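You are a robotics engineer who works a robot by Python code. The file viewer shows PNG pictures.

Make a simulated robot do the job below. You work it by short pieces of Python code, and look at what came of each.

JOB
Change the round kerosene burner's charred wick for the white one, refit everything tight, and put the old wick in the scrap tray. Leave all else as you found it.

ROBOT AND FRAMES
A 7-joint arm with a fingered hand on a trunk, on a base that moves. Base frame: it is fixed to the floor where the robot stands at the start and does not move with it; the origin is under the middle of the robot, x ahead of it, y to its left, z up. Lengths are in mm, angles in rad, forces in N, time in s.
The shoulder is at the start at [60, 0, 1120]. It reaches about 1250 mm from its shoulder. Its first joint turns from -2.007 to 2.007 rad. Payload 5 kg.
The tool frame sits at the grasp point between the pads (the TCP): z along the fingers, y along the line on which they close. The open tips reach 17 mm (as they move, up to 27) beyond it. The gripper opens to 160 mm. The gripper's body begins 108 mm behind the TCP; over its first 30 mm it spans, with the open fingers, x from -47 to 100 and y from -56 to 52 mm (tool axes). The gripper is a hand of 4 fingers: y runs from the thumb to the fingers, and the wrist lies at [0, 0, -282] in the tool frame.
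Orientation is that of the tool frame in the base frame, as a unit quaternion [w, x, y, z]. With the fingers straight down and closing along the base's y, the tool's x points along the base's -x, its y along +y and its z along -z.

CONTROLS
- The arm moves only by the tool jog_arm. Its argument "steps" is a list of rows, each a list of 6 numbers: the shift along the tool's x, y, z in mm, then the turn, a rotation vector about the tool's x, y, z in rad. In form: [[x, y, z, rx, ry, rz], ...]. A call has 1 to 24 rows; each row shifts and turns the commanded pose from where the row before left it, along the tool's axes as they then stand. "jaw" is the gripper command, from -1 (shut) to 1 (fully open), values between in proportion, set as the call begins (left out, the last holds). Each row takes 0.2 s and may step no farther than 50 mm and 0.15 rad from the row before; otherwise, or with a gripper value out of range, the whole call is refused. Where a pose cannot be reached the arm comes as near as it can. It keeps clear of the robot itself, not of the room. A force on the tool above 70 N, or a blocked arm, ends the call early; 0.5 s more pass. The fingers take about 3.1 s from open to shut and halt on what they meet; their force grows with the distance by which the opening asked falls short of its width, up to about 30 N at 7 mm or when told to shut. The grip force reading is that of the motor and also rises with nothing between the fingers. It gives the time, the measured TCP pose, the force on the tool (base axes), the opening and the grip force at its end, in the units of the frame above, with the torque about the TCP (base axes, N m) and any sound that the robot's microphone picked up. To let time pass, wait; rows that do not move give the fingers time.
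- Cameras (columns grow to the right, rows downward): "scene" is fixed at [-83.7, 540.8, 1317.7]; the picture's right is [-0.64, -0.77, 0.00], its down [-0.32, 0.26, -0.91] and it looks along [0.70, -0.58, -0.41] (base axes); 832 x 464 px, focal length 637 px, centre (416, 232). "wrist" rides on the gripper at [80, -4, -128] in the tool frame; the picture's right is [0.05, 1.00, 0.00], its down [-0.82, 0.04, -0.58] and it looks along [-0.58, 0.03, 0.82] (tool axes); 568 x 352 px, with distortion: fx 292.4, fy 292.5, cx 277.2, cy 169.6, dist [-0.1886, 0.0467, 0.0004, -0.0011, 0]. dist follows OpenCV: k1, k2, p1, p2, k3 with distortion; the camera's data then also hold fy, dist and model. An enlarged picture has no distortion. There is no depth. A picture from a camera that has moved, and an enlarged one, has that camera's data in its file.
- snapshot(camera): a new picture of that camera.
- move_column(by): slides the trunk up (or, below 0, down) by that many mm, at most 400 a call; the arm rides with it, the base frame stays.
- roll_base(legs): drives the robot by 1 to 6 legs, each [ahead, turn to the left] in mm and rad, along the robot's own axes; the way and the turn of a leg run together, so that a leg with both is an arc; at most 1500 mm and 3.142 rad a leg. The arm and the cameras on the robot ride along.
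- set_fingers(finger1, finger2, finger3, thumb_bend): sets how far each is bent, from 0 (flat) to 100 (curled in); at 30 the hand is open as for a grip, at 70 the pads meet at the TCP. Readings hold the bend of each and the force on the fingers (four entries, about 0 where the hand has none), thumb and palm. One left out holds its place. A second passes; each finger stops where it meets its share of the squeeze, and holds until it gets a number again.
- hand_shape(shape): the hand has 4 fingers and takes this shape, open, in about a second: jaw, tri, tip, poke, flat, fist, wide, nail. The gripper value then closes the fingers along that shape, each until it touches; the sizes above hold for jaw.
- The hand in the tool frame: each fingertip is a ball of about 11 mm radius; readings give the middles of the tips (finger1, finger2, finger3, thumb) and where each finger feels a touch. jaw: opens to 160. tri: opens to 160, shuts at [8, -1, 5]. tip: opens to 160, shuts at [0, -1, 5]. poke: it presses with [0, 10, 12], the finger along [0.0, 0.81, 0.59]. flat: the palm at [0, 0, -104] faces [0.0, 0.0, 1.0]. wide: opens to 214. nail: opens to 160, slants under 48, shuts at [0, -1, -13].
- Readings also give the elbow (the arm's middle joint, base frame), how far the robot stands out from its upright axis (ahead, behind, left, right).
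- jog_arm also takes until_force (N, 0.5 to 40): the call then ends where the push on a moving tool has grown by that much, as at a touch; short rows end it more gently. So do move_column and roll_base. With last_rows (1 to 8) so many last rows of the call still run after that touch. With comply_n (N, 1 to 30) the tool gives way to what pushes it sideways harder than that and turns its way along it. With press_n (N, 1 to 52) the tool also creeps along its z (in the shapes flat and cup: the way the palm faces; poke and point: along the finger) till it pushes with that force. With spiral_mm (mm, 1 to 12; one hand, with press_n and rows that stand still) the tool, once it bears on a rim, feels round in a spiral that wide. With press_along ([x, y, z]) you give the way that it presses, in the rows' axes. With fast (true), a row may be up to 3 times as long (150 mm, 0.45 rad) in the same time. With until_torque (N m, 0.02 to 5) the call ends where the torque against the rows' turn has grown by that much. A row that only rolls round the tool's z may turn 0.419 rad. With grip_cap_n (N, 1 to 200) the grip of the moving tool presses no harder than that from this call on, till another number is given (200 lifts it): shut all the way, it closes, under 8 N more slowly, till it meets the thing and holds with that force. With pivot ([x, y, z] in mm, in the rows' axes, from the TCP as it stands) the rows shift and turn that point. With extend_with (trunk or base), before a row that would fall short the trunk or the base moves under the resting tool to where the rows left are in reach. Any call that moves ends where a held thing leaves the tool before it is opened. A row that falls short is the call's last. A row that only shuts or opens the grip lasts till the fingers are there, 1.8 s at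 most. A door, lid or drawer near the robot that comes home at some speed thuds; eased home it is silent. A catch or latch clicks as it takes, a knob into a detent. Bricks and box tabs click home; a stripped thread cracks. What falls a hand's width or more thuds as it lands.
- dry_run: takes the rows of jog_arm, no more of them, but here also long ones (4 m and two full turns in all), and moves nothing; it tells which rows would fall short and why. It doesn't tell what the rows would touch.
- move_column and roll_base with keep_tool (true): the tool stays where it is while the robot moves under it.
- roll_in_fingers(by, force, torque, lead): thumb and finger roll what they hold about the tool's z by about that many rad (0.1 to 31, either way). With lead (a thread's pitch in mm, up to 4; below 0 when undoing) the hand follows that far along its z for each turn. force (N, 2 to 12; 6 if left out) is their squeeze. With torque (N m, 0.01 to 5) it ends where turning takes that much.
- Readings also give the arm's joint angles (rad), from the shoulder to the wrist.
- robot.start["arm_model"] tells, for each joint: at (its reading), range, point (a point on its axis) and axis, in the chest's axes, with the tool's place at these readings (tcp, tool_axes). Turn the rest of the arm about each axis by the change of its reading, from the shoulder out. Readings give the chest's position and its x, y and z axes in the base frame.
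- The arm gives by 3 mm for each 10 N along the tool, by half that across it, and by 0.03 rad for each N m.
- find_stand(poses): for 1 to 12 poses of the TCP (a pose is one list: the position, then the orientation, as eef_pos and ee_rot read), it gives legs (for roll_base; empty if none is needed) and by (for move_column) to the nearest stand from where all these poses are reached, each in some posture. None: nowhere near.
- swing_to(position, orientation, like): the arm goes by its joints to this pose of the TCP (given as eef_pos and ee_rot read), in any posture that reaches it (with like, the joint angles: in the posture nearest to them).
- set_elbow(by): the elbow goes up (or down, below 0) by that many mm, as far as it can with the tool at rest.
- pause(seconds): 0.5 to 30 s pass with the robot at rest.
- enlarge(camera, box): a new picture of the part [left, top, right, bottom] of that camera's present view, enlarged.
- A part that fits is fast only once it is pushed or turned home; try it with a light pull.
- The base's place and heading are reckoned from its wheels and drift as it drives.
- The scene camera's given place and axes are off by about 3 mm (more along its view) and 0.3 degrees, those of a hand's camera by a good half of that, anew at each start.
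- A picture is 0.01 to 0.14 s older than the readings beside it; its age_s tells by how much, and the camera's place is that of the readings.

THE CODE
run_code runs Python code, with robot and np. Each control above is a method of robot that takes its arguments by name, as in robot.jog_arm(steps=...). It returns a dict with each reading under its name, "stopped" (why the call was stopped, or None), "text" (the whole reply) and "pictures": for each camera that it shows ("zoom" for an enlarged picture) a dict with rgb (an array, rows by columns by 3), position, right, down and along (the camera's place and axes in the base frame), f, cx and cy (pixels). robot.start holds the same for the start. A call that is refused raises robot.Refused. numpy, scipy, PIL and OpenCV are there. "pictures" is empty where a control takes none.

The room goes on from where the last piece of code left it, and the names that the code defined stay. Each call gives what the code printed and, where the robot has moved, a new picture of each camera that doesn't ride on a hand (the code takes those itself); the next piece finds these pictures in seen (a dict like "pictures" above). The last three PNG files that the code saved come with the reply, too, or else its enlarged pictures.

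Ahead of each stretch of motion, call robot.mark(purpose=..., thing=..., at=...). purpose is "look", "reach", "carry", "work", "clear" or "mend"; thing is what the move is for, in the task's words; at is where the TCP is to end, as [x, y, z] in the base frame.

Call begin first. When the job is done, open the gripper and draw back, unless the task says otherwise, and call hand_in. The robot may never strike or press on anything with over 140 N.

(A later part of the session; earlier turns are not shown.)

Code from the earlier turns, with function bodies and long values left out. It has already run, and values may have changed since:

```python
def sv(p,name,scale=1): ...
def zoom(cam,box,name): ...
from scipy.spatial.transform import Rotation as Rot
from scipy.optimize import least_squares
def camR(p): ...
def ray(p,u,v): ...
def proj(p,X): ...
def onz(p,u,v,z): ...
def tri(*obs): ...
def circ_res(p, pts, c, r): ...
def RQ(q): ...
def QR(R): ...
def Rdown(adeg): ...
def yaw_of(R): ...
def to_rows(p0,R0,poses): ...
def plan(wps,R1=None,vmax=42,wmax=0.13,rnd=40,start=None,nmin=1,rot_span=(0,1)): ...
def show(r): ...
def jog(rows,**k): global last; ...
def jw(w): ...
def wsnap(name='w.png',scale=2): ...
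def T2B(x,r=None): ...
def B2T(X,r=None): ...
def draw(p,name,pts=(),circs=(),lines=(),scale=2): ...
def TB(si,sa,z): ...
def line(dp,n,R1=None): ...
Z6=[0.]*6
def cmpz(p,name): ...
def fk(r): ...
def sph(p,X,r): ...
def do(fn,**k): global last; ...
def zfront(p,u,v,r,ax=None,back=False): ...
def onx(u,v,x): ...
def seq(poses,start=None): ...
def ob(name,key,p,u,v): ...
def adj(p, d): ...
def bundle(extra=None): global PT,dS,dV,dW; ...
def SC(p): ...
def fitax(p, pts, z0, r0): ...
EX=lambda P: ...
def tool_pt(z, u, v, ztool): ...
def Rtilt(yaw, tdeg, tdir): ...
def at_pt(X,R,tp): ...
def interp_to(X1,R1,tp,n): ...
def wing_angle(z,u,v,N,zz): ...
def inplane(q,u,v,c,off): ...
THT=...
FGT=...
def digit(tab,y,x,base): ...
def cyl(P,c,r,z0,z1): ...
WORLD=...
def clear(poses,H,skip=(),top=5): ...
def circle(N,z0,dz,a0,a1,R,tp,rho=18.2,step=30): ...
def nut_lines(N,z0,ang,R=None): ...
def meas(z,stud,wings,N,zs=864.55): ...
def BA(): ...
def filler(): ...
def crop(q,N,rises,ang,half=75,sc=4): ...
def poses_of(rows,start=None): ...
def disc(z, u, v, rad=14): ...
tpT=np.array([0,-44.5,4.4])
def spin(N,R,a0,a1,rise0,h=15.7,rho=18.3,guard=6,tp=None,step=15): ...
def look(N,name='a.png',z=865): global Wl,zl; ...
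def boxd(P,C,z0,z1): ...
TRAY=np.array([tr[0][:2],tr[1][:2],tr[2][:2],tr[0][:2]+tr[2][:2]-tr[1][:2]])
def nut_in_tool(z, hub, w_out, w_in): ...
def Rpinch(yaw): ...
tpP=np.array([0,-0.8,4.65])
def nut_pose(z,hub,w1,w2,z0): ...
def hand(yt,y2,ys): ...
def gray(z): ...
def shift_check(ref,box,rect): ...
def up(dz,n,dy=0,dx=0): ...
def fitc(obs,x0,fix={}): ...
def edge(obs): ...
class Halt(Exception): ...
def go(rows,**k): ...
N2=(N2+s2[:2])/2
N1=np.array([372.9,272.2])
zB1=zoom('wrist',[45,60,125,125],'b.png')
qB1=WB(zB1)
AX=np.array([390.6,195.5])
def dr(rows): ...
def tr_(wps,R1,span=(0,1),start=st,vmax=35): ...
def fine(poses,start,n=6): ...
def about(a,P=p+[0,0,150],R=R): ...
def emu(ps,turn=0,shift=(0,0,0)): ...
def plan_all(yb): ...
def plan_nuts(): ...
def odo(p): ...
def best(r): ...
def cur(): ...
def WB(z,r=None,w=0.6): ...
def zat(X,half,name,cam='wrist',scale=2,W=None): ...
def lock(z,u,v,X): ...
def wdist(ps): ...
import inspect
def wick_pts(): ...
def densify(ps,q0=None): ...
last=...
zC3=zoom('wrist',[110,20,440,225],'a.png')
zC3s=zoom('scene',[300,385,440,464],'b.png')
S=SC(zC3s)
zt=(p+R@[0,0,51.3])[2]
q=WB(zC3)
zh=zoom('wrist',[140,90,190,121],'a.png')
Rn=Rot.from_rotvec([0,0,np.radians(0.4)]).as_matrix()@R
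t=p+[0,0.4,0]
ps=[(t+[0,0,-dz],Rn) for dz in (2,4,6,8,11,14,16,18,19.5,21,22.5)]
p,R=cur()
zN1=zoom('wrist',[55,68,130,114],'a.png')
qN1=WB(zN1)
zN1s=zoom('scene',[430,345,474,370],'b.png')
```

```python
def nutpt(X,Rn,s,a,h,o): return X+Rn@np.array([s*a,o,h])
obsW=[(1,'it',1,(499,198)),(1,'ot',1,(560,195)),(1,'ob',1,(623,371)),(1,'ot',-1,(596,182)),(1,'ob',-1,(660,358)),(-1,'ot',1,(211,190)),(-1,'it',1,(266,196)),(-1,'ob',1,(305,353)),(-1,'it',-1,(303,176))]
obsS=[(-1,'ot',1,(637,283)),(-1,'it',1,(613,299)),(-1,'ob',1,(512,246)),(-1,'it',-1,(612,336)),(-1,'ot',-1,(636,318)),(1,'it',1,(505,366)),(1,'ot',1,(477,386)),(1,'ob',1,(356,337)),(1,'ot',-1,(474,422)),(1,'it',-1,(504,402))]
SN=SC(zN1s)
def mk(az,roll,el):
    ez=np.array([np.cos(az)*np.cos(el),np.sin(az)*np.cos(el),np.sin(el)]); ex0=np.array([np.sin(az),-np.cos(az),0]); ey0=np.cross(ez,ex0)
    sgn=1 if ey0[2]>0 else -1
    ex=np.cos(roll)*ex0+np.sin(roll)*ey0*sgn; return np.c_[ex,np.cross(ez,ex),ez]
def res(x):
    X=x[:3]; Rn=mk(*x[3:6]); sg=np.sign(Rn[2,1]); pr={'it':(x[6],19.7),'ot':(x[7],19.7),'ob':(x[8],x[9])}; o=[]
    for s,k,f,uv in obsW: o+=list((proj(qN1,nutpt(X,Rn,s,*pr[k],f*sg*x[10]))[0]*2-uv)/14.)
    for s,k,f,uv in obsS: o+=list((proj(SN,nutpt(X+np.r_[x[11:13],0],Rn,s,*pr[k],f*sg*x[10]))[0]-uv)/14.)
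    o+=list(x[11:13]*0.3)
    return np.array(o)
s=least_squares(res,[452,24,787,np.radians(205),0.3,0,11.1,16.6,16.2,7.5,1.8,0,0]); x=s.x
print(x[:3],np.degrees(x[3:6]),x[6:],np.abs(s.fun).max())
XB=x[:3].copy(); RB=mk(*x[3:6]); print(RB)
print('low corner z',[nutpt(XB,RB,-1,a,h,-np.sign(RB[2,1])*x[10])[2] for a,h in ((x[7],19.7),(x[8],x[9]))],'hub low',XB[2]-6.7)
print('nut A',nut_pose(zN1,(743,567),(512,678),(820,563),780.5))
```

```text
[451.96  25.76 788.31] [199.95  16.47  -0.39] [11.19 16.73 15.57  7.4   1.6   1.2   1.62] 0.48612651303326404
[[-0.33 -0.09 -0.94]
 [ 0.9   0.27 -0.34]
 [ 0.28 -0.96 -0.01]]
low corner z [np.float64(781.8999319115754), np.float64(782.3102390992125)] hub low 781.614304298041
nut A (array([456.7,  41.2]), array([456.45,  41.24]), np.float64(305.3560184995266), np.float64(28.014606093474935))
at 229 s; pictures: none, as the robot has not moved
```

```python
WORLD['collar']=lambda P: cyl(P,AX,49,895.6,906); WORLD['neck']=lambda P: cyl(P,AX,37.5,850,896)
del WORLD['cover']
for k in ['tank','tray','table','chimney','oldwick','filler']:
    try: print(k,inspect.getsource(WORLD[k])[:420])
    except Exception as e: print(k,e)
def simpush(path_or_none,x0,c=(7,-4),rho=8.,mu=0.9,off=35,P0=None,goal=75,ds=0.1):
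    # x0=(bx,by,theta) base centre and axis direction; object coords (a along axis, r toward raised wing = axis-90deg)
    poly=np.array([(0,6.7),(3.2,6.5),(7.4,15.0),(19.7,16.0),(19.7,10.7),(9,5.4),(8.6,-6.1),(0,-6.7)])
    b=np.array(x0[:2],float); th=x0[2]; rb=10.6
    def W(q): 
        ea=np.array([np.cos(th),np.sin(th)]); er=np.array([np.sin(th),-np.cos(th)]); q=np.atleast_2d(q); return b+q[:,:1]*ea+q[:,1:]*er
    P=np.array(P0,float); tr=[P.copy()]; k=0; out=[]
    for it in range(900):
        V=W(poly); bestd=1e9
        for i in range(len(V)):
            A_,B_=V[i],V[(i+1)%len(V)]; t=np.clip((P-A_)@(B_-A_)/((B_-A_)@(B_-A_)),0,1); Q=A_+t*(B_-A_); d=np.linalg.norm(P-Q)
            if d<bestd: bestd,C=d,Q
        n=(C-P)/bestd
        if path_or_none is None:
            a=np.arctan2(n[1],n[0])-np.radians(off); v=np.array([np.cos(a),np.sin(a)])
            if np.degrees(th-x0[2])>goal: break
        else:
            while k<len(path_or_none) and np.linalg.norm(path_or_none[k]-P)<ds: k+=1
            if k>=len(path_or_none): break
            v=path_or_none[k]-P; v=v/np.linalg.norm(v)
        if bestd<=rb+0.02 and v@n>0:
            G=W(np.array(c))[0]; r=C-G; rp=np.array([-r[1],r[0]]); M=np.eye(2)+np.outer(rp,rp)/rho**2
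            vv=v*ds+n*max(0,rb-bestd); f=np.linalg.solve(M,vv); tt=np.array([-n[1],n[0]])
            if abs(f@tt)>mu*(f@n):
                f=n+np.sign(f@tt)*mu*tt; f=f*(vv@n)/((M@f)@n)
            w_=(rp@f)/rho**2; Rz=np.array([[np.cos(w_),-np.sin(w_)],[np.sin(w_),np.cos(w_)]]); b=G+f+Rz@(b-G); th+=w_
        P=P+v*ds; tr.append(P.copy())
    return b,np.degrees(th),np.array(tr)
th0=np.radians(200); ea=np.array([np.cos(th0),np.sin(th0)]); er=np.array([np.sin(th0),-np.cos(th0)])
x0=(XB[0],XB[1],th0)
for a_start in (17,19.7,22):
  for off in (20,35):
    P0=XB[:2]+ea*a_start+er*(16+10.6)
    b,th,tr=simpush(None,x0,P0=P0,off=off); print(a_start,off,b.round(1),round(th),len(tr)/10,tr[::60].round(0).tolist())
```

```text
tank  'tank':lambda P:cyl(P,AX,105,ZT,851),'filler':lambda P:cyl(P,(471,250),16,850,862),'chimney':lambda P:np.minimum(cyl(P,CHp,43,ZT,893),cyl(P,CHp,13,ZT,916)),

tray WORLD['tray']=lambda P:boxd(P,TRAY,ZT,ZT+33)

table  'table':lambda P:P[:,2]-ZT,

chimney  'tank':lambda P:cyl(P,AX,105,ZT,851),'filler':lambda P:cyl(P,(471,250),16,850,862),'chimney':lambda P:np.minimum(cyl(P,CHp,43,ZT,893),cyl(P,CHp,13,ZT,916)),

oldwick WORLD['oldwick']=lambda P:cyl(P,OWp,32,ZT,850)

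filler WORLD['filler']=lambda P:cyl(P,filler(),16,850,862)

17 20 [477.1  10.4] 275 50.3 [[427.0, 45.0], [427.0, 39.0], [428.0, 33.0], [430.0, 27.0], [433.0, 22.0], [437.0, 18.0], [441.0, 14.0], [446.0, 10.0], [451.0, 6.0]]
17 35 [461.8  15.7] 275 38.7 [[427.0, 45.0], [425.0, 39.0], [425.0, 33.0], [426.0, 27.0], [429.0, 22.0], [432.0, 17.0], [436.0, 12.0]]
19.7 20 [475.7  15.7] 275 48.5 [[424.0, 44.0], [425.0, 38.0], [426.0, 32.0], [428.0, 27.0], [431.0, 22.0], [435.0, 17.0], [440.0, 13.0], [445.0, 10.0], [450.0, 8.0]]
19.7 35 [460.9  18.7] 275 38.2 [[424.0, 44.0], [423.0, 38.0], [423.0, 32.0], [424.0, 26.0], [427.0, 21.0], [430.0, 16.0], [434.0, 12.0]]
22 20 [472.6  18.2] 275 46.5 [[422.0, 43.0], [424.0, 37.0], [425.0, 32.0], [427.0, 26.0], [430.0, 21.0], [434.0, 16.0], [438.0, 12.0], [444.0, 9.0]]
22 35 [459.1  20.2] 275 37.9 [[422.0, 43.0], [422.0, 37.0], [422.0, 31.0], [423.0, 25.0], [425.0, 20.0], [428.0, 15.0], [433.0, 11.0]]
at 229 s; pictures: none, as the robot has not moved
```

```python
print(TRAY)
def nut_cloud(X,Rn):
    P=[]
    for s in (1,-1):
        for a,h in [(5.6,9),(8.3,14.3),(11.1,19.7),(14,19.7),(16.7,19.7),(16.2,13.5),(15.6,7.4),(11,5.3),(11,12)]: P.append([s*a,0,h,1.8])
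    for h in (1,4.3,7.6):
        for t in np.linspace(0,2*np.pi,10,endpoint=False): P.append([5.5*np.cos(t),5.5*np.sin(t),h,1.1])
    P=np.array(P); return np.c_[X+P[:,:3]@Rn.T,P[:,3]]
def cloudd(C): return lambda P: (np.linalg.norm(P[:,None,:]-C[None,:,:3],axis=2)-C[None,:,3]).min(1)
def Rz(d): return Rot.from_rotvec([0,0,np.radians(d)]).as_matrix()
NA=np.array([456.7,41.6]); WORLD['nutA']=cloudd(nut_cloud(np.r_[NA,780.5],Rz(305.5)))
WORLD['nutB']=cloudd(nut_cloud(XB-[0,0,0.8],RB))
tpTh=np.array([0,-26.5,4.0])
for yaw,tl in ((285,6),(275,6),(295,6)):
    Rp=Rtilt(yaw,tl,yaw+90)
    path=[(422.5,49),(422.8,44),(422.6,38),(422.8,32),(424,26),(426.5,20.5),(430,15.5),(434,11.5)]
    ps=[at_pt([422.5,49,z],Rp,tpTh) for z in (900,850,820,805)]+[at_pt([*q,797.3],Rp,tpTh) for q in path]
    Hp=hand(-26.5,24.5,110)
    print(yaw,clear(ps,Hp,skip=('table','nutB'),top=5),clear(ps[:5],Hp,skip=[k for k in WORLD if k!='nutB'],top=1))
    p,R=cur(); pre=at_pt([422.5,49,900],Rp,tpTh)[0]
    rows=plan([p+[0,0,50],pre+[0,25,60],pre],Rp,rot_span=(0.15,1)); rows2=seq(ps[1:],start=(pre,Rp))
    print(len(rows),dr(rows+[np.sum(rows2[:4],0).tolist(),np.sum(rows2[4:],0).tolist()]))
```

```text
[[ 492.56  -27.73]
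 [ 402.87  -85.83]
 [ 461.63 -178.53]
 [ 551.31 -120.43]]
285 [(('thumb', 'nutA'), 2.1), (('thumb', 'tank'), 31.5), (('body', 'tank'), 41.1), (('f3', 'tank'), 41.2), (('thumb', 'tray'), 44.0)] [(('thumb', 'nutB'), 3.7)]
17 every row is in reach
275 [(('thumb', 'nutA'), 2.4), (('f3', 'tank'), 26.9), (('thumb', 'tank'), 33.6), (('f2', 'tank'), 35.8), (('thumb', 'tray'), 39.3)] [(('thumb', 'nutB'), 3.7)]
15 every row is in reach
295 [(('thumb', 'nutA'), 2.5), (('thumb', 'tank'), 26.1), (('body', 'tank'), 41.9), (('body', 'collar'), 48.3), (('thumb', 'tray'), 48.4)] [(('thumb', 'nutB'), 3.7)]
18 every row is in reach
at 229 s; pictures: scene
```

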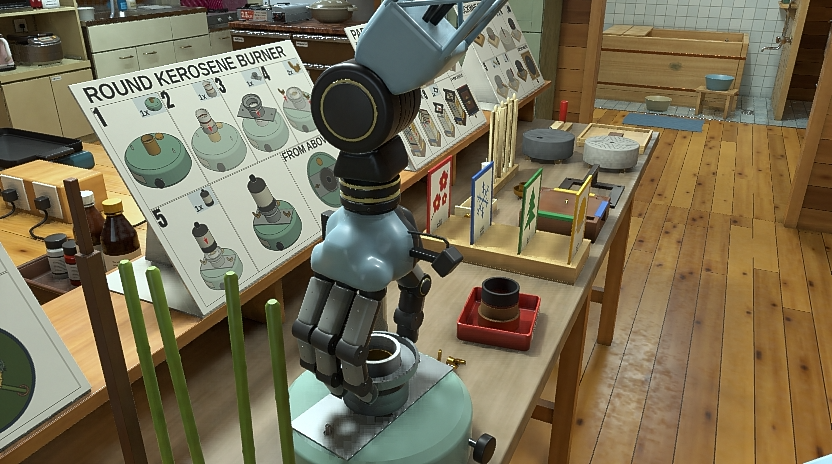

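```python
Rp=Rtilt(285,3.5,15)
path=[(422,48),(422.5,43),(422.4,38),(422.8,32),(424,26),(426.5,20.5),(430,15.5),(434,11.5)]
ps=[at_pt([422,48,z],Rp,tpT) for z in (900,850,820,805)]+[at_pt([*q,797.5],Rp,tpT) for q in path]
Hp=hand(-44.5,42,120)
print(clear(ps,Hp,skip=('table','nutB'),top=4),clear(ps[:5],Hp,skip=[k for k in WORLD if k!='nutB'],top=1))
p,R=cur(); pre=at_pt([422,48,945],Rp,tpT)[0]
rows=plan([p+[0,0,55],pre+[0,40,22],pre],Rp,rot_span=(0.17,1))
print(len(rows),clear(densify(poses_of(rows)),hand(-73,71,71),top=4),clear([(pre,Rp)],hand(-92,90,125),top=4))
robot.mark(purpose='clear',thing='burner cover',at=(p+[0,0,55]).round(1).tolist())
jog([Z6],jaw=jw(122))
assert last['grip_width']>112
p,R=cur(); rows=plan([p+[0,0,55],pre+[0,40,22],pre],Rp,rot_span=(0.17,1))
robot.mark(purpose='mend',thing='fallen wing nut',at=ps[4][0].round(1).tolist())
go(rows)
do('hand_shape',shape='tip')
zRef=zoom('scene',[280,385,420,464],'a.png')
w=wsnap('w.png')
```

```text
[(('thumb', 'nutA'), 6.4), (('thumb', 'tank'), 31.8), (('body', 'tank'), 44.7), (('thumb', 'tray'), 47.1)] [(('thumb', 'nutB'), 2.9)]
17 [(('f2', 'collar'), 10.6), (('thumb', 'collar'), 12.8), (('f1', 'collar'), 16.5), (('f3', 'collar'), 16.8)] [(('thumb', 'chimney'), 72.8), (('thumb', 'tank'), 93.0), (('thumb', 'collar'), 101.3), (('thumb', 'neck'), 115.6)]
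t 231.1 pos [391.4 191.8 905.3] yaw 193.1 z [-0.0042, 0.0015, -1.0] F [-0.3, -0.7, 0.2] M [0.0, -0.01, 0.03] w 123.5 gf 0.0 stop None
   ff [0.0, 0.0, 0.1, 0.0, 0.1, 0.0] tips [[30.2, 70.9, 7.5], [0.2, 72.4, 6.6], [-30.5, 70.4, 6.9], [0.7, -73.7, 4.3]] q [-0.447, 0.447, 0.297, 2.019, -0.195, 0.703, -1.281]
   >> ['mean force: [0.09, 0.12, 0.19]']
t 235.1 pos [379.5  33.8 952.4] yaw 284.8 z [-0.0553, -0.0129, -0.9984] F [-0.3, 0.4, -0.3] M [0.0, 0.02, -0.02] w 123.5 gf 0.1 stop None
   ff [0.0, 0.0, 0.0, 0.0, 0.1, 0.0] tips [[30.2, 70.9, 7.5], [0.2, 72.2, 6.8], [-30.4, 71.6, 6.7], [0.7, -73.7, 4.3]] q [0.162, 0.398, 0.695, 2.065, -0.342, 0.852, -3.012]
t 236.0 pos [379.4  33.8 952.5] yaw 284.8 z [-0.0553, -0.0129, -0.9984] F [-0.7, -0.2, 0.0] M [-0.03, 0.0, 0.01] w 159.2 gf 0.1 stop None
   ff [0.1, 0.1, 0.0, 0.1, 0.1, 0.1] tips [[29.5, 120.0, -10.7], [0.1, 90.1, 5.7], [-30.2, 121.0, -11.5], [0.6, -92.5, 4.2]] q [0.162, 0.398, 0.693, 2.065, -0.342, 0.852, -3.012]
at 236 s; pictures: scene, a.png, w.png
```

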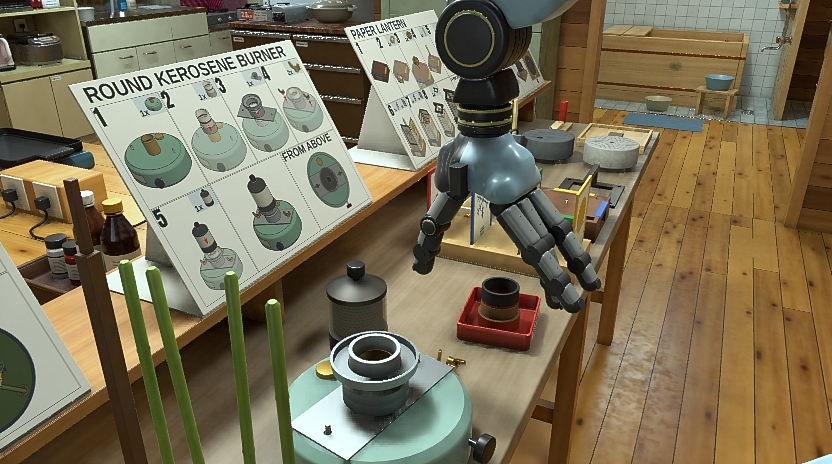

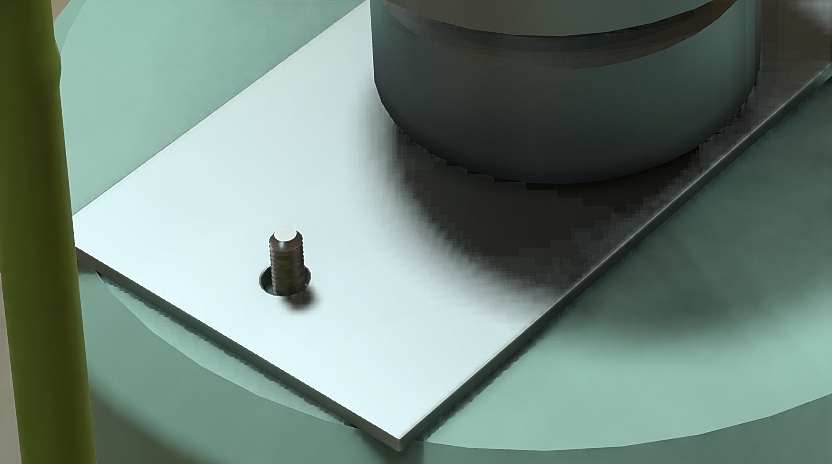

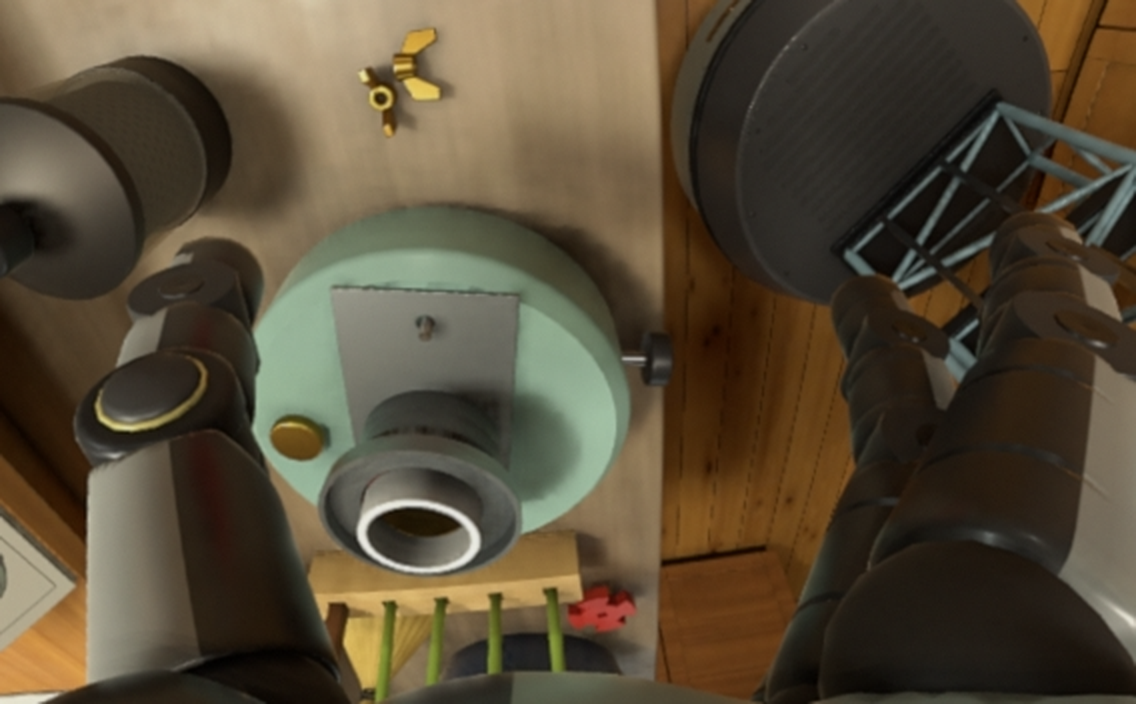

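```python
def nut_lines3(X,Rn):
    L=[]; prof=[(5.6,9.0),(11.2,19.7),(16.7,19.7),(15.6,7.4),(6.5,3.2)]
    for s in (1,-1):
        for o in (1.7,-1.7): L.append(np.array([X+Rn@[s*a,o,h] for a,h in prof]))
    th=np.linspace(0,2*np.pi,40)
    for r,h in ((6.1,8.6),(6.7,0),(3.1,8.6)): L.append(X+np.c_[r*np.cos(th),r*np.sin(th),np.full(40,h)]@Rn.T)
    return L
zN2=zat([447,28,790],45,None,W=w); qN2=WB(zN2)
draw(qN2,'a.png',lines=nut_lines3(XB-[0,0,0.8],RB)+nut_lines3(np.r_[NA,780.5],Rz(305.5)))
p,R=cur(); t1=at_pt([422,48,822],Rp,tpT)[0]
rows=plan([t1],Rp,vmax=18,nmin=9)
go(rows,jaw=jw(64))
w=wsnap('w.png')
```

```text
t 238.3 pos [378.2  32.6 827.2] yaw 284.8 z [-0.0566, -0.0145, -0.9983] F [0.2, -0.2, 0.3] M [0.0, -0.01, -0.01] w 65.5 gf 0.1 stop None
   ff [0.1, 0.0, 0.0, 0.0, 0.1, 0.0] tips [[29.8, 124.2, -14.4], [0.3, 38.7, 6.6], [-30.4, 120.0, -10.1], [0.6, -50.1, 4.4]] q [0.161, 0.642, 0.707, 2.119, -0.677, 0.686, -2.728]
at 238 s; pictures: scene, a.png, w.png
```

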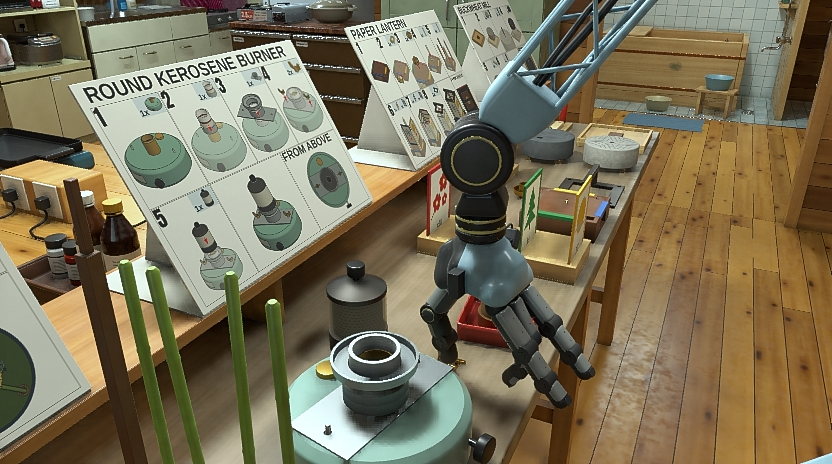

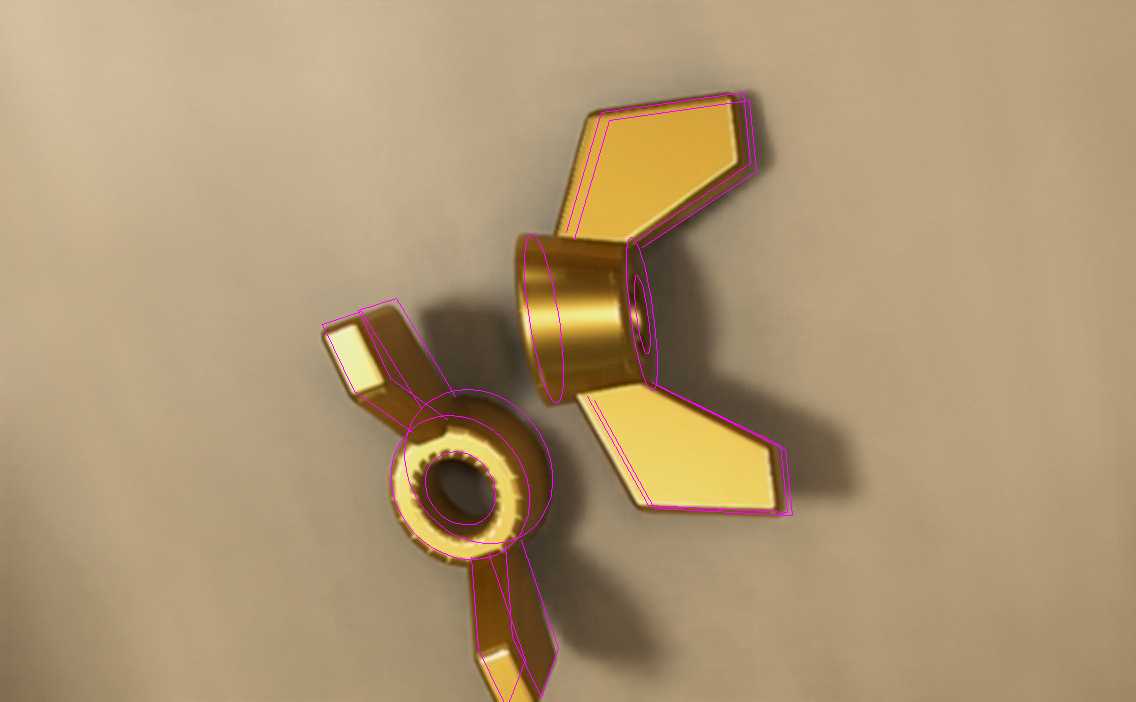

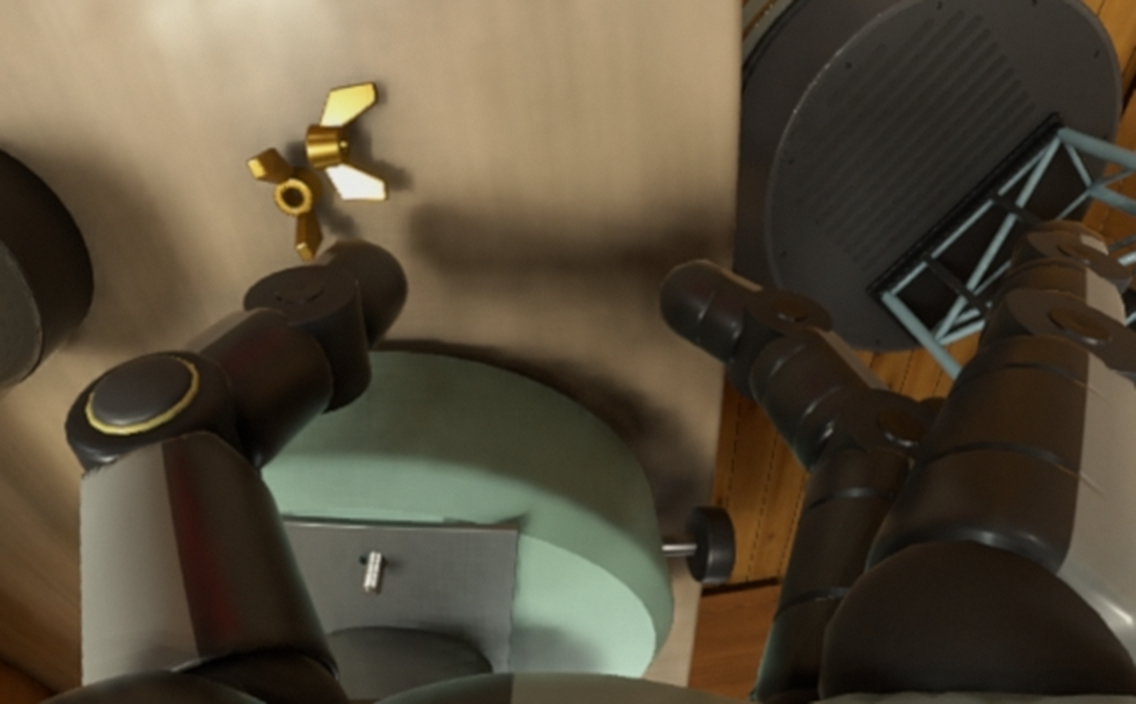

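```python
tpT2=np.array([0,-50.0,4.3])
p,R=cur(); print('thumb now',p+R@tpT2)
path=np.array([(422.6,48),(423,43),(423,38),(423.3,32),(424.5,26),(427,20.5),(430.5,15.5)])
ps=[at_pt([*path[0],z],Rp,tpT2) for z in (816,810,804,800,797.6)]
print(clear(ps,hand(-50,39,120),skip=('table',),top=3))
jog(seq(ps),until_force=3)
p,R=cur(); print('thumb now',p+R@tpT2)
if not last['stopped']:
    robot.mark(purpose='mend',thing='fallen wing nut',at=at_pt([*path[-1],797.6],Rp,tpT2)[0].round(1).tolist())
    dense=np.array([path[i]*(1-t)+path[i+1]*t for i in range(4) for t in (0.5,1)])
    jog(seq([at_pt([*q,797.6],Rp,tpT2) for q in dense]),until_force=3)
    p,R=cur(); print('thumb now',p+R@tpT2)
w=wsnap('w.png'); zN3=zat([445,25,790],75,'a.png',W=w)
```

```text
thumb now [428.09  47.8  819.38]
[(('thumb', 'nutB'), 2.7), (('thumb', 'nutA'), 6.7), (('thumb', 'tank'), 31.7)]
t 239.9 pos [375.   32.4 805.8] yaw 284.8 z [-0.0614, -0.0208, -0.9979] F [0.8, -0.3, 0.4] M [0.02, 0.01, 0.02] w 63.7 gf 0.1 stop None
   ff [0.1, 0.0, 0.0, 0.0, 0.0, 0.0] tips [[30.1, 125.1, -15.7], [-0.7, 42.3, 6.5], [-29.8, 122.3, -11.5], [0.2, -44.9, 4.3]] q [0.131, 0.67, 0.67, 2.128, -0.716, 0.656, -2.693]
thumb now [424.05  47.02 797.69]
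t 242.0 pos [373.7  10.6 806.3] yaw 284.9 z [-0.0554, -0.0129, -0.9984] F [0.0, 0.2, -0.1] M [-0.01, 0.03, -0.04] w 63.6 gf 0.0 stop None
   ff [0.0, 0.1, 0.1, 0.0, 0.1, 0.0] tips [[30.1, 125.1, -15.7], [-0.7, 42.3, 6.5], [-29.6, 124.6, -14.5], [0.2, -44.9, 4.3]] q [0.176, 0.667, 0.674, 2.135, -0.717, 0.648, -2.733]
thumb now [423.27  26.6  798.41]
at 242 s; pictures: scene, w.png, a.png
```

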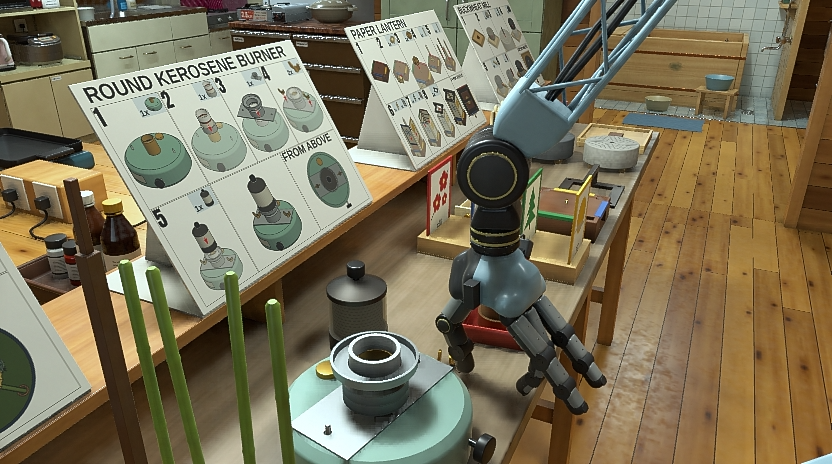

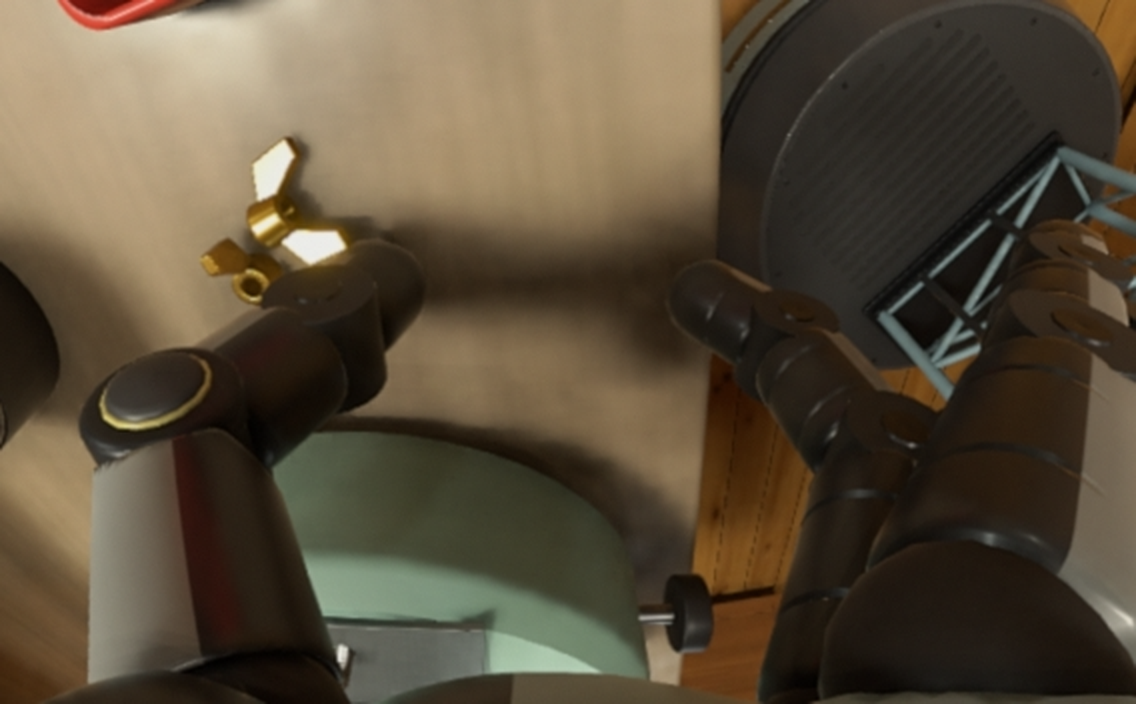

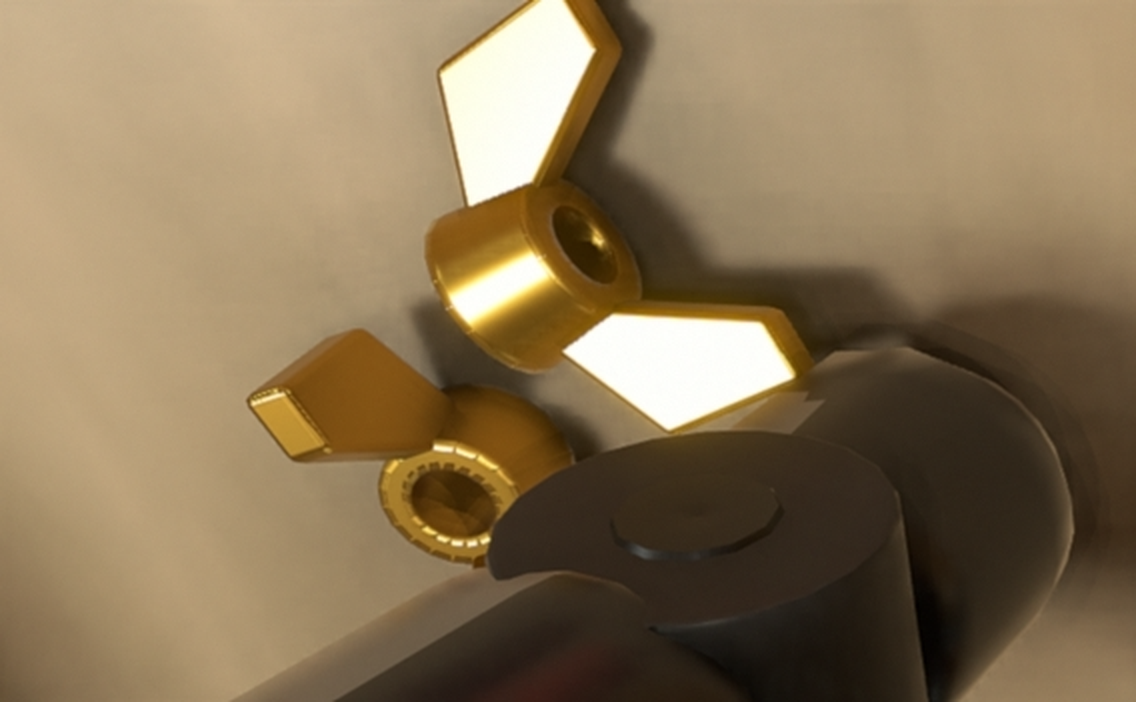

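```python
PR={'it':(11.2,19.6),'ot':(16.6,19.6),'ob':(15.6,7.4)}
def fitB(q,obs,x0,free_roll=False,z=787.3):
    def pose(x): return np.r_[x[0],x[1],z],mk(x[2],x[3] if free_roll else np.radians(16.5),0)
    def f(x):
        X,Rn=pose(x); sg=np.sign(Rn[2,1])
        return np.concatenate([proj(q,nutpt(X,Rn,s,*PR[k],sg*1.7))[0]*2-uv for s,k,uv in obs])
    s=least_squares(f,[x0[0],x0[1],np.radians(x0[2]),0.29]); print('B',s.x[:2],np.degrees(s.x[2:]),np.round(s.fun,0)); return pose(s.x)
qN3=WB(zN3)
XB2,RB2=fitB(qN3,[(1,'it',(762,322)),(1,'ot',(795,376)),(1,'ob',(669,431)),(-1,'it',(596,48)),(-1,'ob',(440,72))],(455,20,235),True)
XB2,RB2=fitB(qN3,[(1,'it',(762,322)),(1,'ot',(795,376)),(1,'ob',(669,431)),(-1,'it',(596,48)),(-1,'ob',(440,72))],(455,20,235))
p,R=cur(); T=p+R@tpT; print('thumb',T, RB2.T@(T-XB2))
th=np.arctan2(RB2[1,2],RB2[0,2])
for off in (5,15,25,35):
    b,tha,tr=simpush(None,(XB2[0],XB2[1],th),P0=T[:2],off=off,goal=272-np.degrees(th)); print(off,b.round(1),round(tha),len(tr)/10,tr[::40].round(1).tolist())
```

```text
B [455.3   22.32] [225.24  17.92] [-2. -5.  2.  2. -0.  2.  1.  2. -1. -1.]
B [455.42  22.2 ] [224.64  16.62] [-1. -4.  3.  3. -0.  1.  1.  2. -3. -2.]
thumb [417.96  25.17 798.63] [30.48 -2.79 24.57]
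5 [514.3  41.1] -46 90.1 [[418.0, 25.2], [421.5, 23.3], [425.0, 21.4], [428.6, 19.6], [432.1, 17.7], [435.6, 15.8], [439.2, 14.0], [442.7, 12.1], [446.3, 10.2], [449.9, 8.6], [453.7, 7.3], [457.6, 6.4], [461.6, 5.9], [465.6, 5.7], [469.6, 5.9], [473.5, 6.4], [477.4, 7.2], [481.3, 8.3], [485.1, 9.6], [488.8, 11.1], [492.4, 12.9], [495.9, 14.8], [499.3, 16.9]]
15 [503.4  43. ] -20 90.1 [[418.0, 25.2], [421.2, 22.8], [424.4, 20.5], [427.7, 18.2], [431.0, 15.8], [434.2, 13.5], [437.5, 11.2], [440.8, 8.9], [444.2, 6.9], [447.9, 5.4], [451.7, 4.2], [455.7, 3.5], [459.7, 3.2], [463.7, 3.4], [467.6, 3.9], [471.5, 4.8], [475.3, 6.0], [479.0, 7.5], [482.6, 9.3], [486.0, 11.4], [489.4, 13.5], [492.8, 15.6], [496.3, 17.7]]
25 [491.9  35. ] 16 90.1 [[418.0, 25.2], [420.8, 22.3], [423.7, 19.6], [426.7, 16.9], [429.6, 14.2], [432.5, 11.5], [435.5, 8.8], [438.5, 6.2], [441.9, 4.1], [445.5, 2.4], [449.3, 1.1], [453.3, 0.4], [457.3, 0.2], [461.3, 0.5], [465.2, 1.2], [469.0, 2.3], [472.7, 3.8], [476.4, 5.4], [480.0, 7.1], [483.7, 8.7], [487.3, 10.4], [490.9, 12.1], [494.6, 13.7]]
35 [484.7  24.6] 40 90.1 [[418.0, 25.2], [420.3, 21.9], [422.9, 18.9], [425.5, 15.9], [428.1, 12.8], [430.7, 9.8], [433.3, 6.7], [436.1, 3.9], [439.2, 1.4], [442.7, -0.6], [446.4, -2.0], [450.3, -2.9], [454.3, -3.2], [458.3, -3.0], [462.2, -2.3], [466.1, -1.1], [469.9, 0.1], [473.7, 1.3], [477.5, 2.5], [481.3, 3.8], [485.1, 5.0], [488.9, 6.3], [492.6, 7.8]]
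at 242 s; pictures: none, as the robot has not moved
```

```python
path=np.array([(420.6,28.3),(421.6,25.5),(422.6,22.6),(423.8,19.8),(425.2,17.1),(426.8,14.5),(428.6,12.1),(430.6,9.9),(432.8,7.9)])
ps=[at_pt([*q,797.4],Rp,tpT) for q in path]
print(clear(ps,hand(-45,42,120),skip=('table','nutB'),top=3))
robot.mark(purpose='mend',thing='fallen wing nut',at=ps[-1][0].round(1).tolist())
jog(seq(ps),until_force=3)
p,R=cur(); print('thumb now',p+R@tpT)
w=wsnap('w.png'); zN4=zat([455,12,790],75,'a.png',W=w)
```

```text
[(('thumb', 'nutA'), 16.1), (('thumb', 'tray'), 44.7), (('thumb', 'tank'), 49.7)]
t 244.3 pos [388.8  -5.2 805.2] yaw 284.9 z [-0.0566, -0.0145, -0.9983] F [-0.3, -0.1, 1.1] M [0.0, 0.0, 0.0] w 63.6 gf 0.1 stop None
   ff [0.0, 0.0, 0.1, 0.0, 0.0, 0.0] tips [[30.1, 125.1, -15.7], [-0.7, 42.3, 6.5], [-29.6, 124.6, -14.5], [0.2, -44.9, 4.3]] q [0.201, 0.688, 0.675, 2.096, -0.717, 0.67, -2.772]
thumb now [433.52   8.83 797.72]
at 244 s; pictures: scene, w.png, a.png
```

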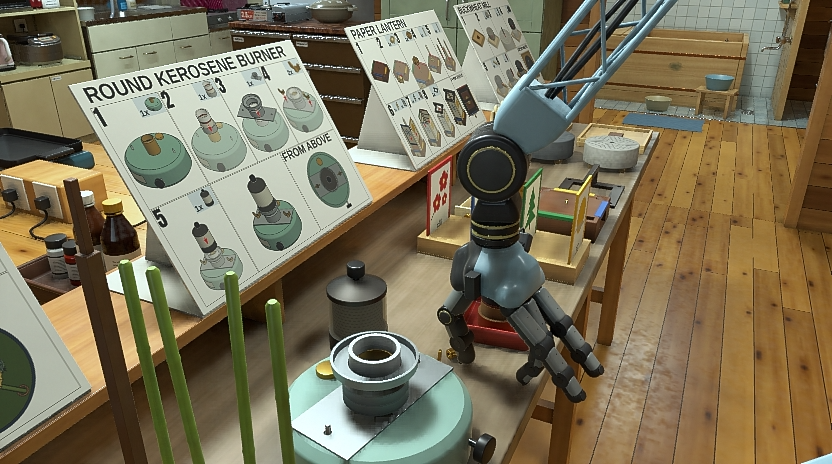

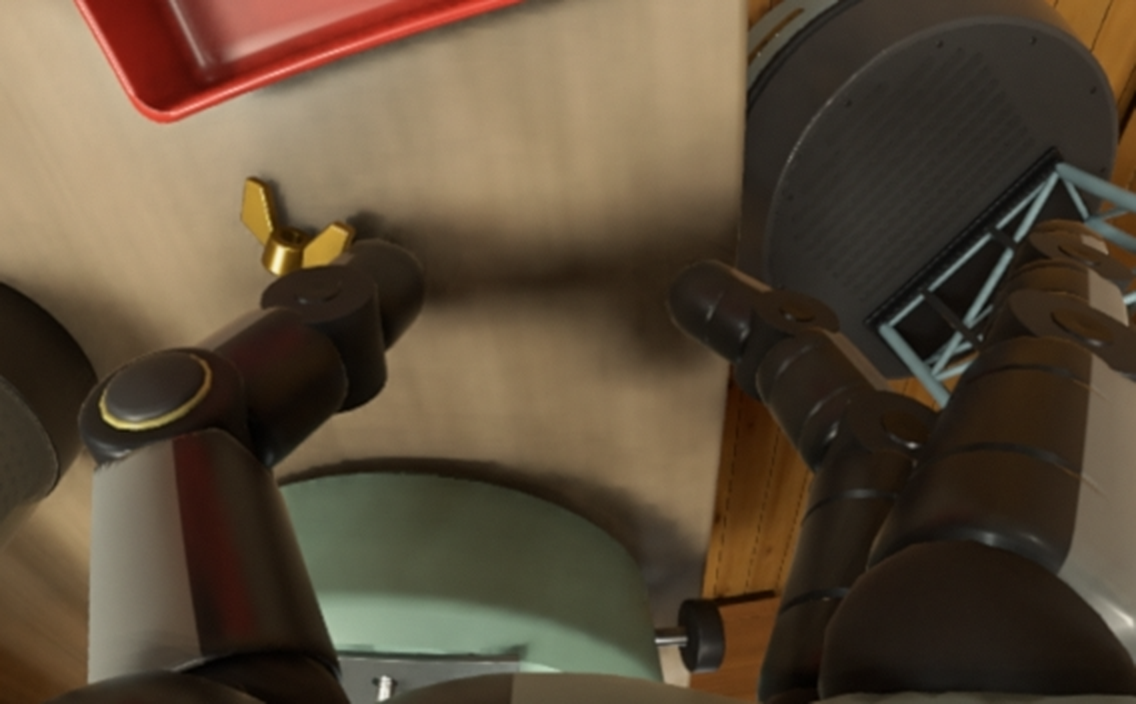

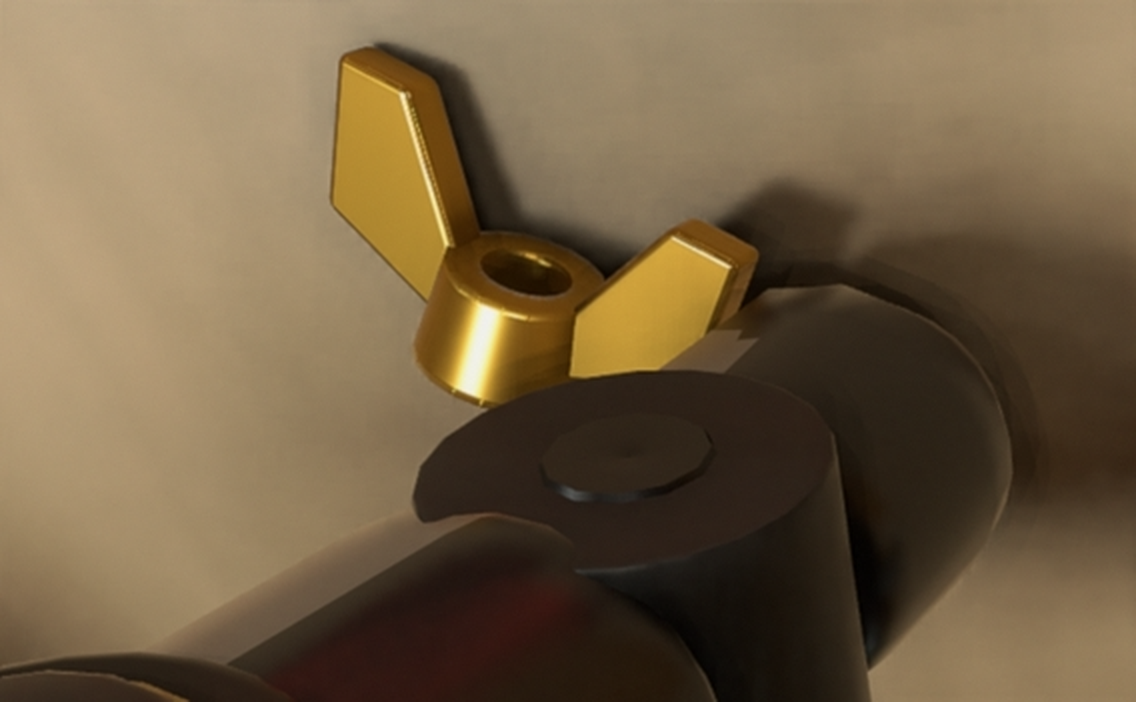

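```python
qN4=WB(zN4)
XB3,RB3=fitB(qN4,[(1,'it',(674,233)),(1,'ot',(733,266)),(-1,'it',(406,95)),(-1,'ot',(343,60)),(-1,'ob',(333,202))],(460,15,262),True)
XB3,RB3=fitB(qN4,[(1,'it',(674,233)),(1,'ot',(733,266)),(-1,'it',(406,95)),(-1,'ot',(343,60)),(-1,'ob',(333,202))],(460,15,262))
WORLD['nutB']=cloudd(nut_cloud(XB3,RB3))
print(tpP)
for yaw in (285,293,300):
    Ra=Rpinch(yaw); ps=[at_pt([*NA,z],Ra,tpP) for z in (830,810,800,795.2)]
    print(yaw,clear(ps,hand(-25,23,120),skip=('table','nutA'),top=4), clear(ps,hand(-18,16,100),skip=('table','nutA'),top=2))
    p,R=cur(); print(dr(plan([p+[-2,0,35],ps[0][0]+[0,0,6],ps[-1][0]],Ra,vmax=15)))
print(robot.start['arm_model']['joints'][6]['range'] if 'joints' in robot.start['arm_model'] else robot.start['arm_model'])
```

```text
B [463.62  16.  ] [263.53  17.24] [-2.  0.  2.  1.  0. -2. -1. -1.  1.  3.]
B [463.66  15.99] [263.32  16.62] [-1.  0.  4.  1. -0. -2. -2. -1. -1.  3.]
[ 0.   -0.8   4.65]
285 [(('thumb', 'chimney'), 5.7), (('f2', 'nutB'), 16.0), (('thumb', 'nutB'), 23.4), (('f3', 'tank'), 27.9)] [(('thumb', 'chimney'), 9.4), (('f2', 'nutB'), 15.1)]
every row is in reach
293 [(('thumb', 'chimney'), 3.6), (('f2', 'nutB'), 12.8), (('thumb', 'nutB'), 26.1), (('body', 'chimney'), 28.3)] [(('thumb', 'chimney'), 7.5), (('f2', 'nutB'), 12.8)]
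every row is in reach
300 [(('thumb', 'chimney'), 3.9), (('f2', 'nutB'), 10.0), (('thumb', 'nutB'), 28.3), (('body', 'chimney'), 28.3)] [(('thumb', 'chimney'), 7.8), (('f2', 'nutB'), 10.5)]
every row is in reach
{'at': [-0.09442, 0.28082, 0.21084, 1.90346, -0.07226, 0.96429, -1.23238], 'range': [[-1.95477, 1.95477], [-0.31416, 2.70526], [-2.56563, 2.56563], [0.03491, 2.56563], [-2.86234, 2.86234], [-2.00713, 2.00713], [-3.00197, 3.00197]], 'point': [[59.9, -0.1, -99.9], [59.9, -0.1, 0.1], [101.2, 3.8, 144.0], [237.2, 25.7, 468.0], [375.7, 71.1, 419.4], [618.7, 156.3, 240.9], [618.7, 156.3, 170.9]], 'axis': [[0.0001, 0.0001, -1.0], [-0.0942, 0.9956, 0.0001], [0.2759, 0.026, 0.9608], [-0.2923, 0.9545, 0.0581], [0.7754, 0.2722, -0.5698], [-0.332, 0.9433, -0.0012], [0.0006, -0.001, -1.0]], 'slides': [False, False, False, False, False, False, False], 'tcp': [618.9, 156.0, -40.9], 'tool_axes': [[-1.0, 0.0, -0.0006], [0.0, 1.0, -0.001], [0.0006, -0.001, -1.0]]}
at 244 s; pictures: scene
```

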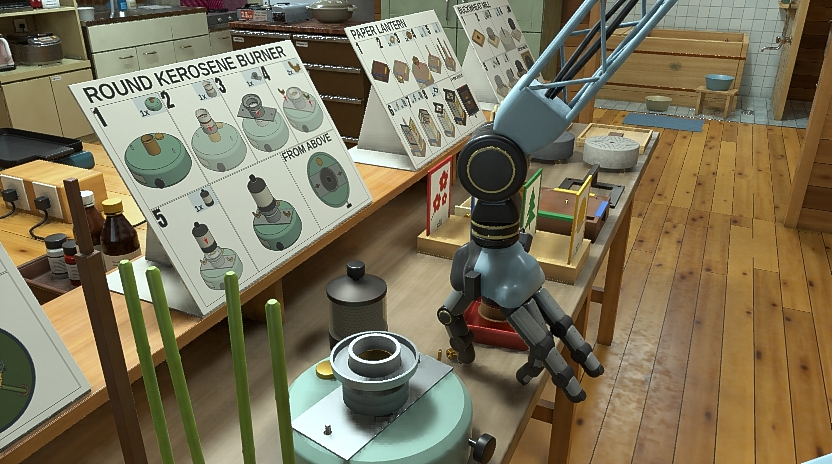

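```python
p,R=cur()
robot.mark(purpose='reach',thing='upright wing nut',at=[457,42,800])
go(plan([p+[-3,0,6],p+[0,12,48]],None,vmax=20,rnd=5))
do('hand_shape',shape='nail')
RA=Rtilt(288,2.0,18)
t1=at_pt([*NA,842],RA,[0,-0.8,0])[0]
p,R=cur()
# thumb closes from y=-92 while the hand moves: keep it off the chimney
rows=line((t1-p)*0.25,6)
go(rows,jaw=jw(24))
p,R=cur(); rows=plan([t1],RA,vmax=14,nmin=7)
print(last['fingertips']); 
go(rows)
w=wsnap('w.png'); zs=zoom('scene',[400,300,500,380],'b.png')
```

```text
t 245.5 pos [390.4   5.5 853.7] yaw 284.7 z [-0.0647, -0.0183, -0.9977] F [-0.5, -0.1, 0.1] M [-0.01, -0.02, -0.02] w 63.6 gf 0.0 stop None
   ff [0.0, 0.0, 0.1, 0.0, 0.0, 0.0] tips [[30.1, 125.1, -15.7], [-0.7, 42.3, 6.5], [-29.6, 124.6, -14.5], [0.2, -44.9, 4.3]] q [0.236, 0.623, 0.75, 2.082, -0.639, 0.756, -2.813]
t 246.4 pos [390.8   5.5 853.4] yaw 284.7 z [-0.0647, -0.0183, -0.9977] F [-0.6, -0.5, -0.5] M [0.0, -0.01, 0.01] w 159.1 gf 0.1 stop None
   ff [0.0, 0.0, 0.0, 0.0, 0.1, 0.0] tips [[30.1, 125.1, -15.7], [-0.2, 88.8, 6.4], [-29.6, 124.6, -14.5], [0.1, -88.7, 5.9]] q [0.237, 0.623, 0.75, 2.082, -0.637, 0.757, -2.815]
t 248.1 pos [405.8  15.1 851.2] yaw 284.7 z [-0.0647, -0.0183, -0.9977] F [-1.0, -0.9, -0.2] M [-0.04, -0.03, 0.01] w 80.3 gf 0.1 stop None
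   ff [0.0, 0.0, 0.0, 0.1, 0.1, 0.0] tips [[30.1, 125.1, -15.7], [0.4, 41.1, -0.3], [-29.6, 124.6, -14.5], [-0.1, -58.6, 3.4]] q [0.209, 0.648, 0.745, 2.042, -0.641, 0.777, -2.805]
[[30.1, 125.1, -15.7], [0.4, 41.1, -0.3], [-29.6, 124.6, -14.5], [-0.1, -58.6, 3.4]]
t 250.3 pos [453.8  37.8 843.8] yaw 287.8 z [-0.0319, -0.0064, -0.9995] F [0.1, -0.2, -0.2] M [-0.01, 0.0, -0.03] w 24.9 gf 0.0 stop None
   ff [0.1, 0.0, 0.1, 0.1, 0.0, 0.1] tips [[30.1, 125.1, -15.7], [-0.3, 22.9, -12.4], [-30.7, 124.2, -13.5], [-0.2, -25.3, -13.6]] q [0.152, 0.717, 0.738, 1.939, -0.675, 0.789, -2.819]
at 250 s; pictures: scene, w.png, b.png
```

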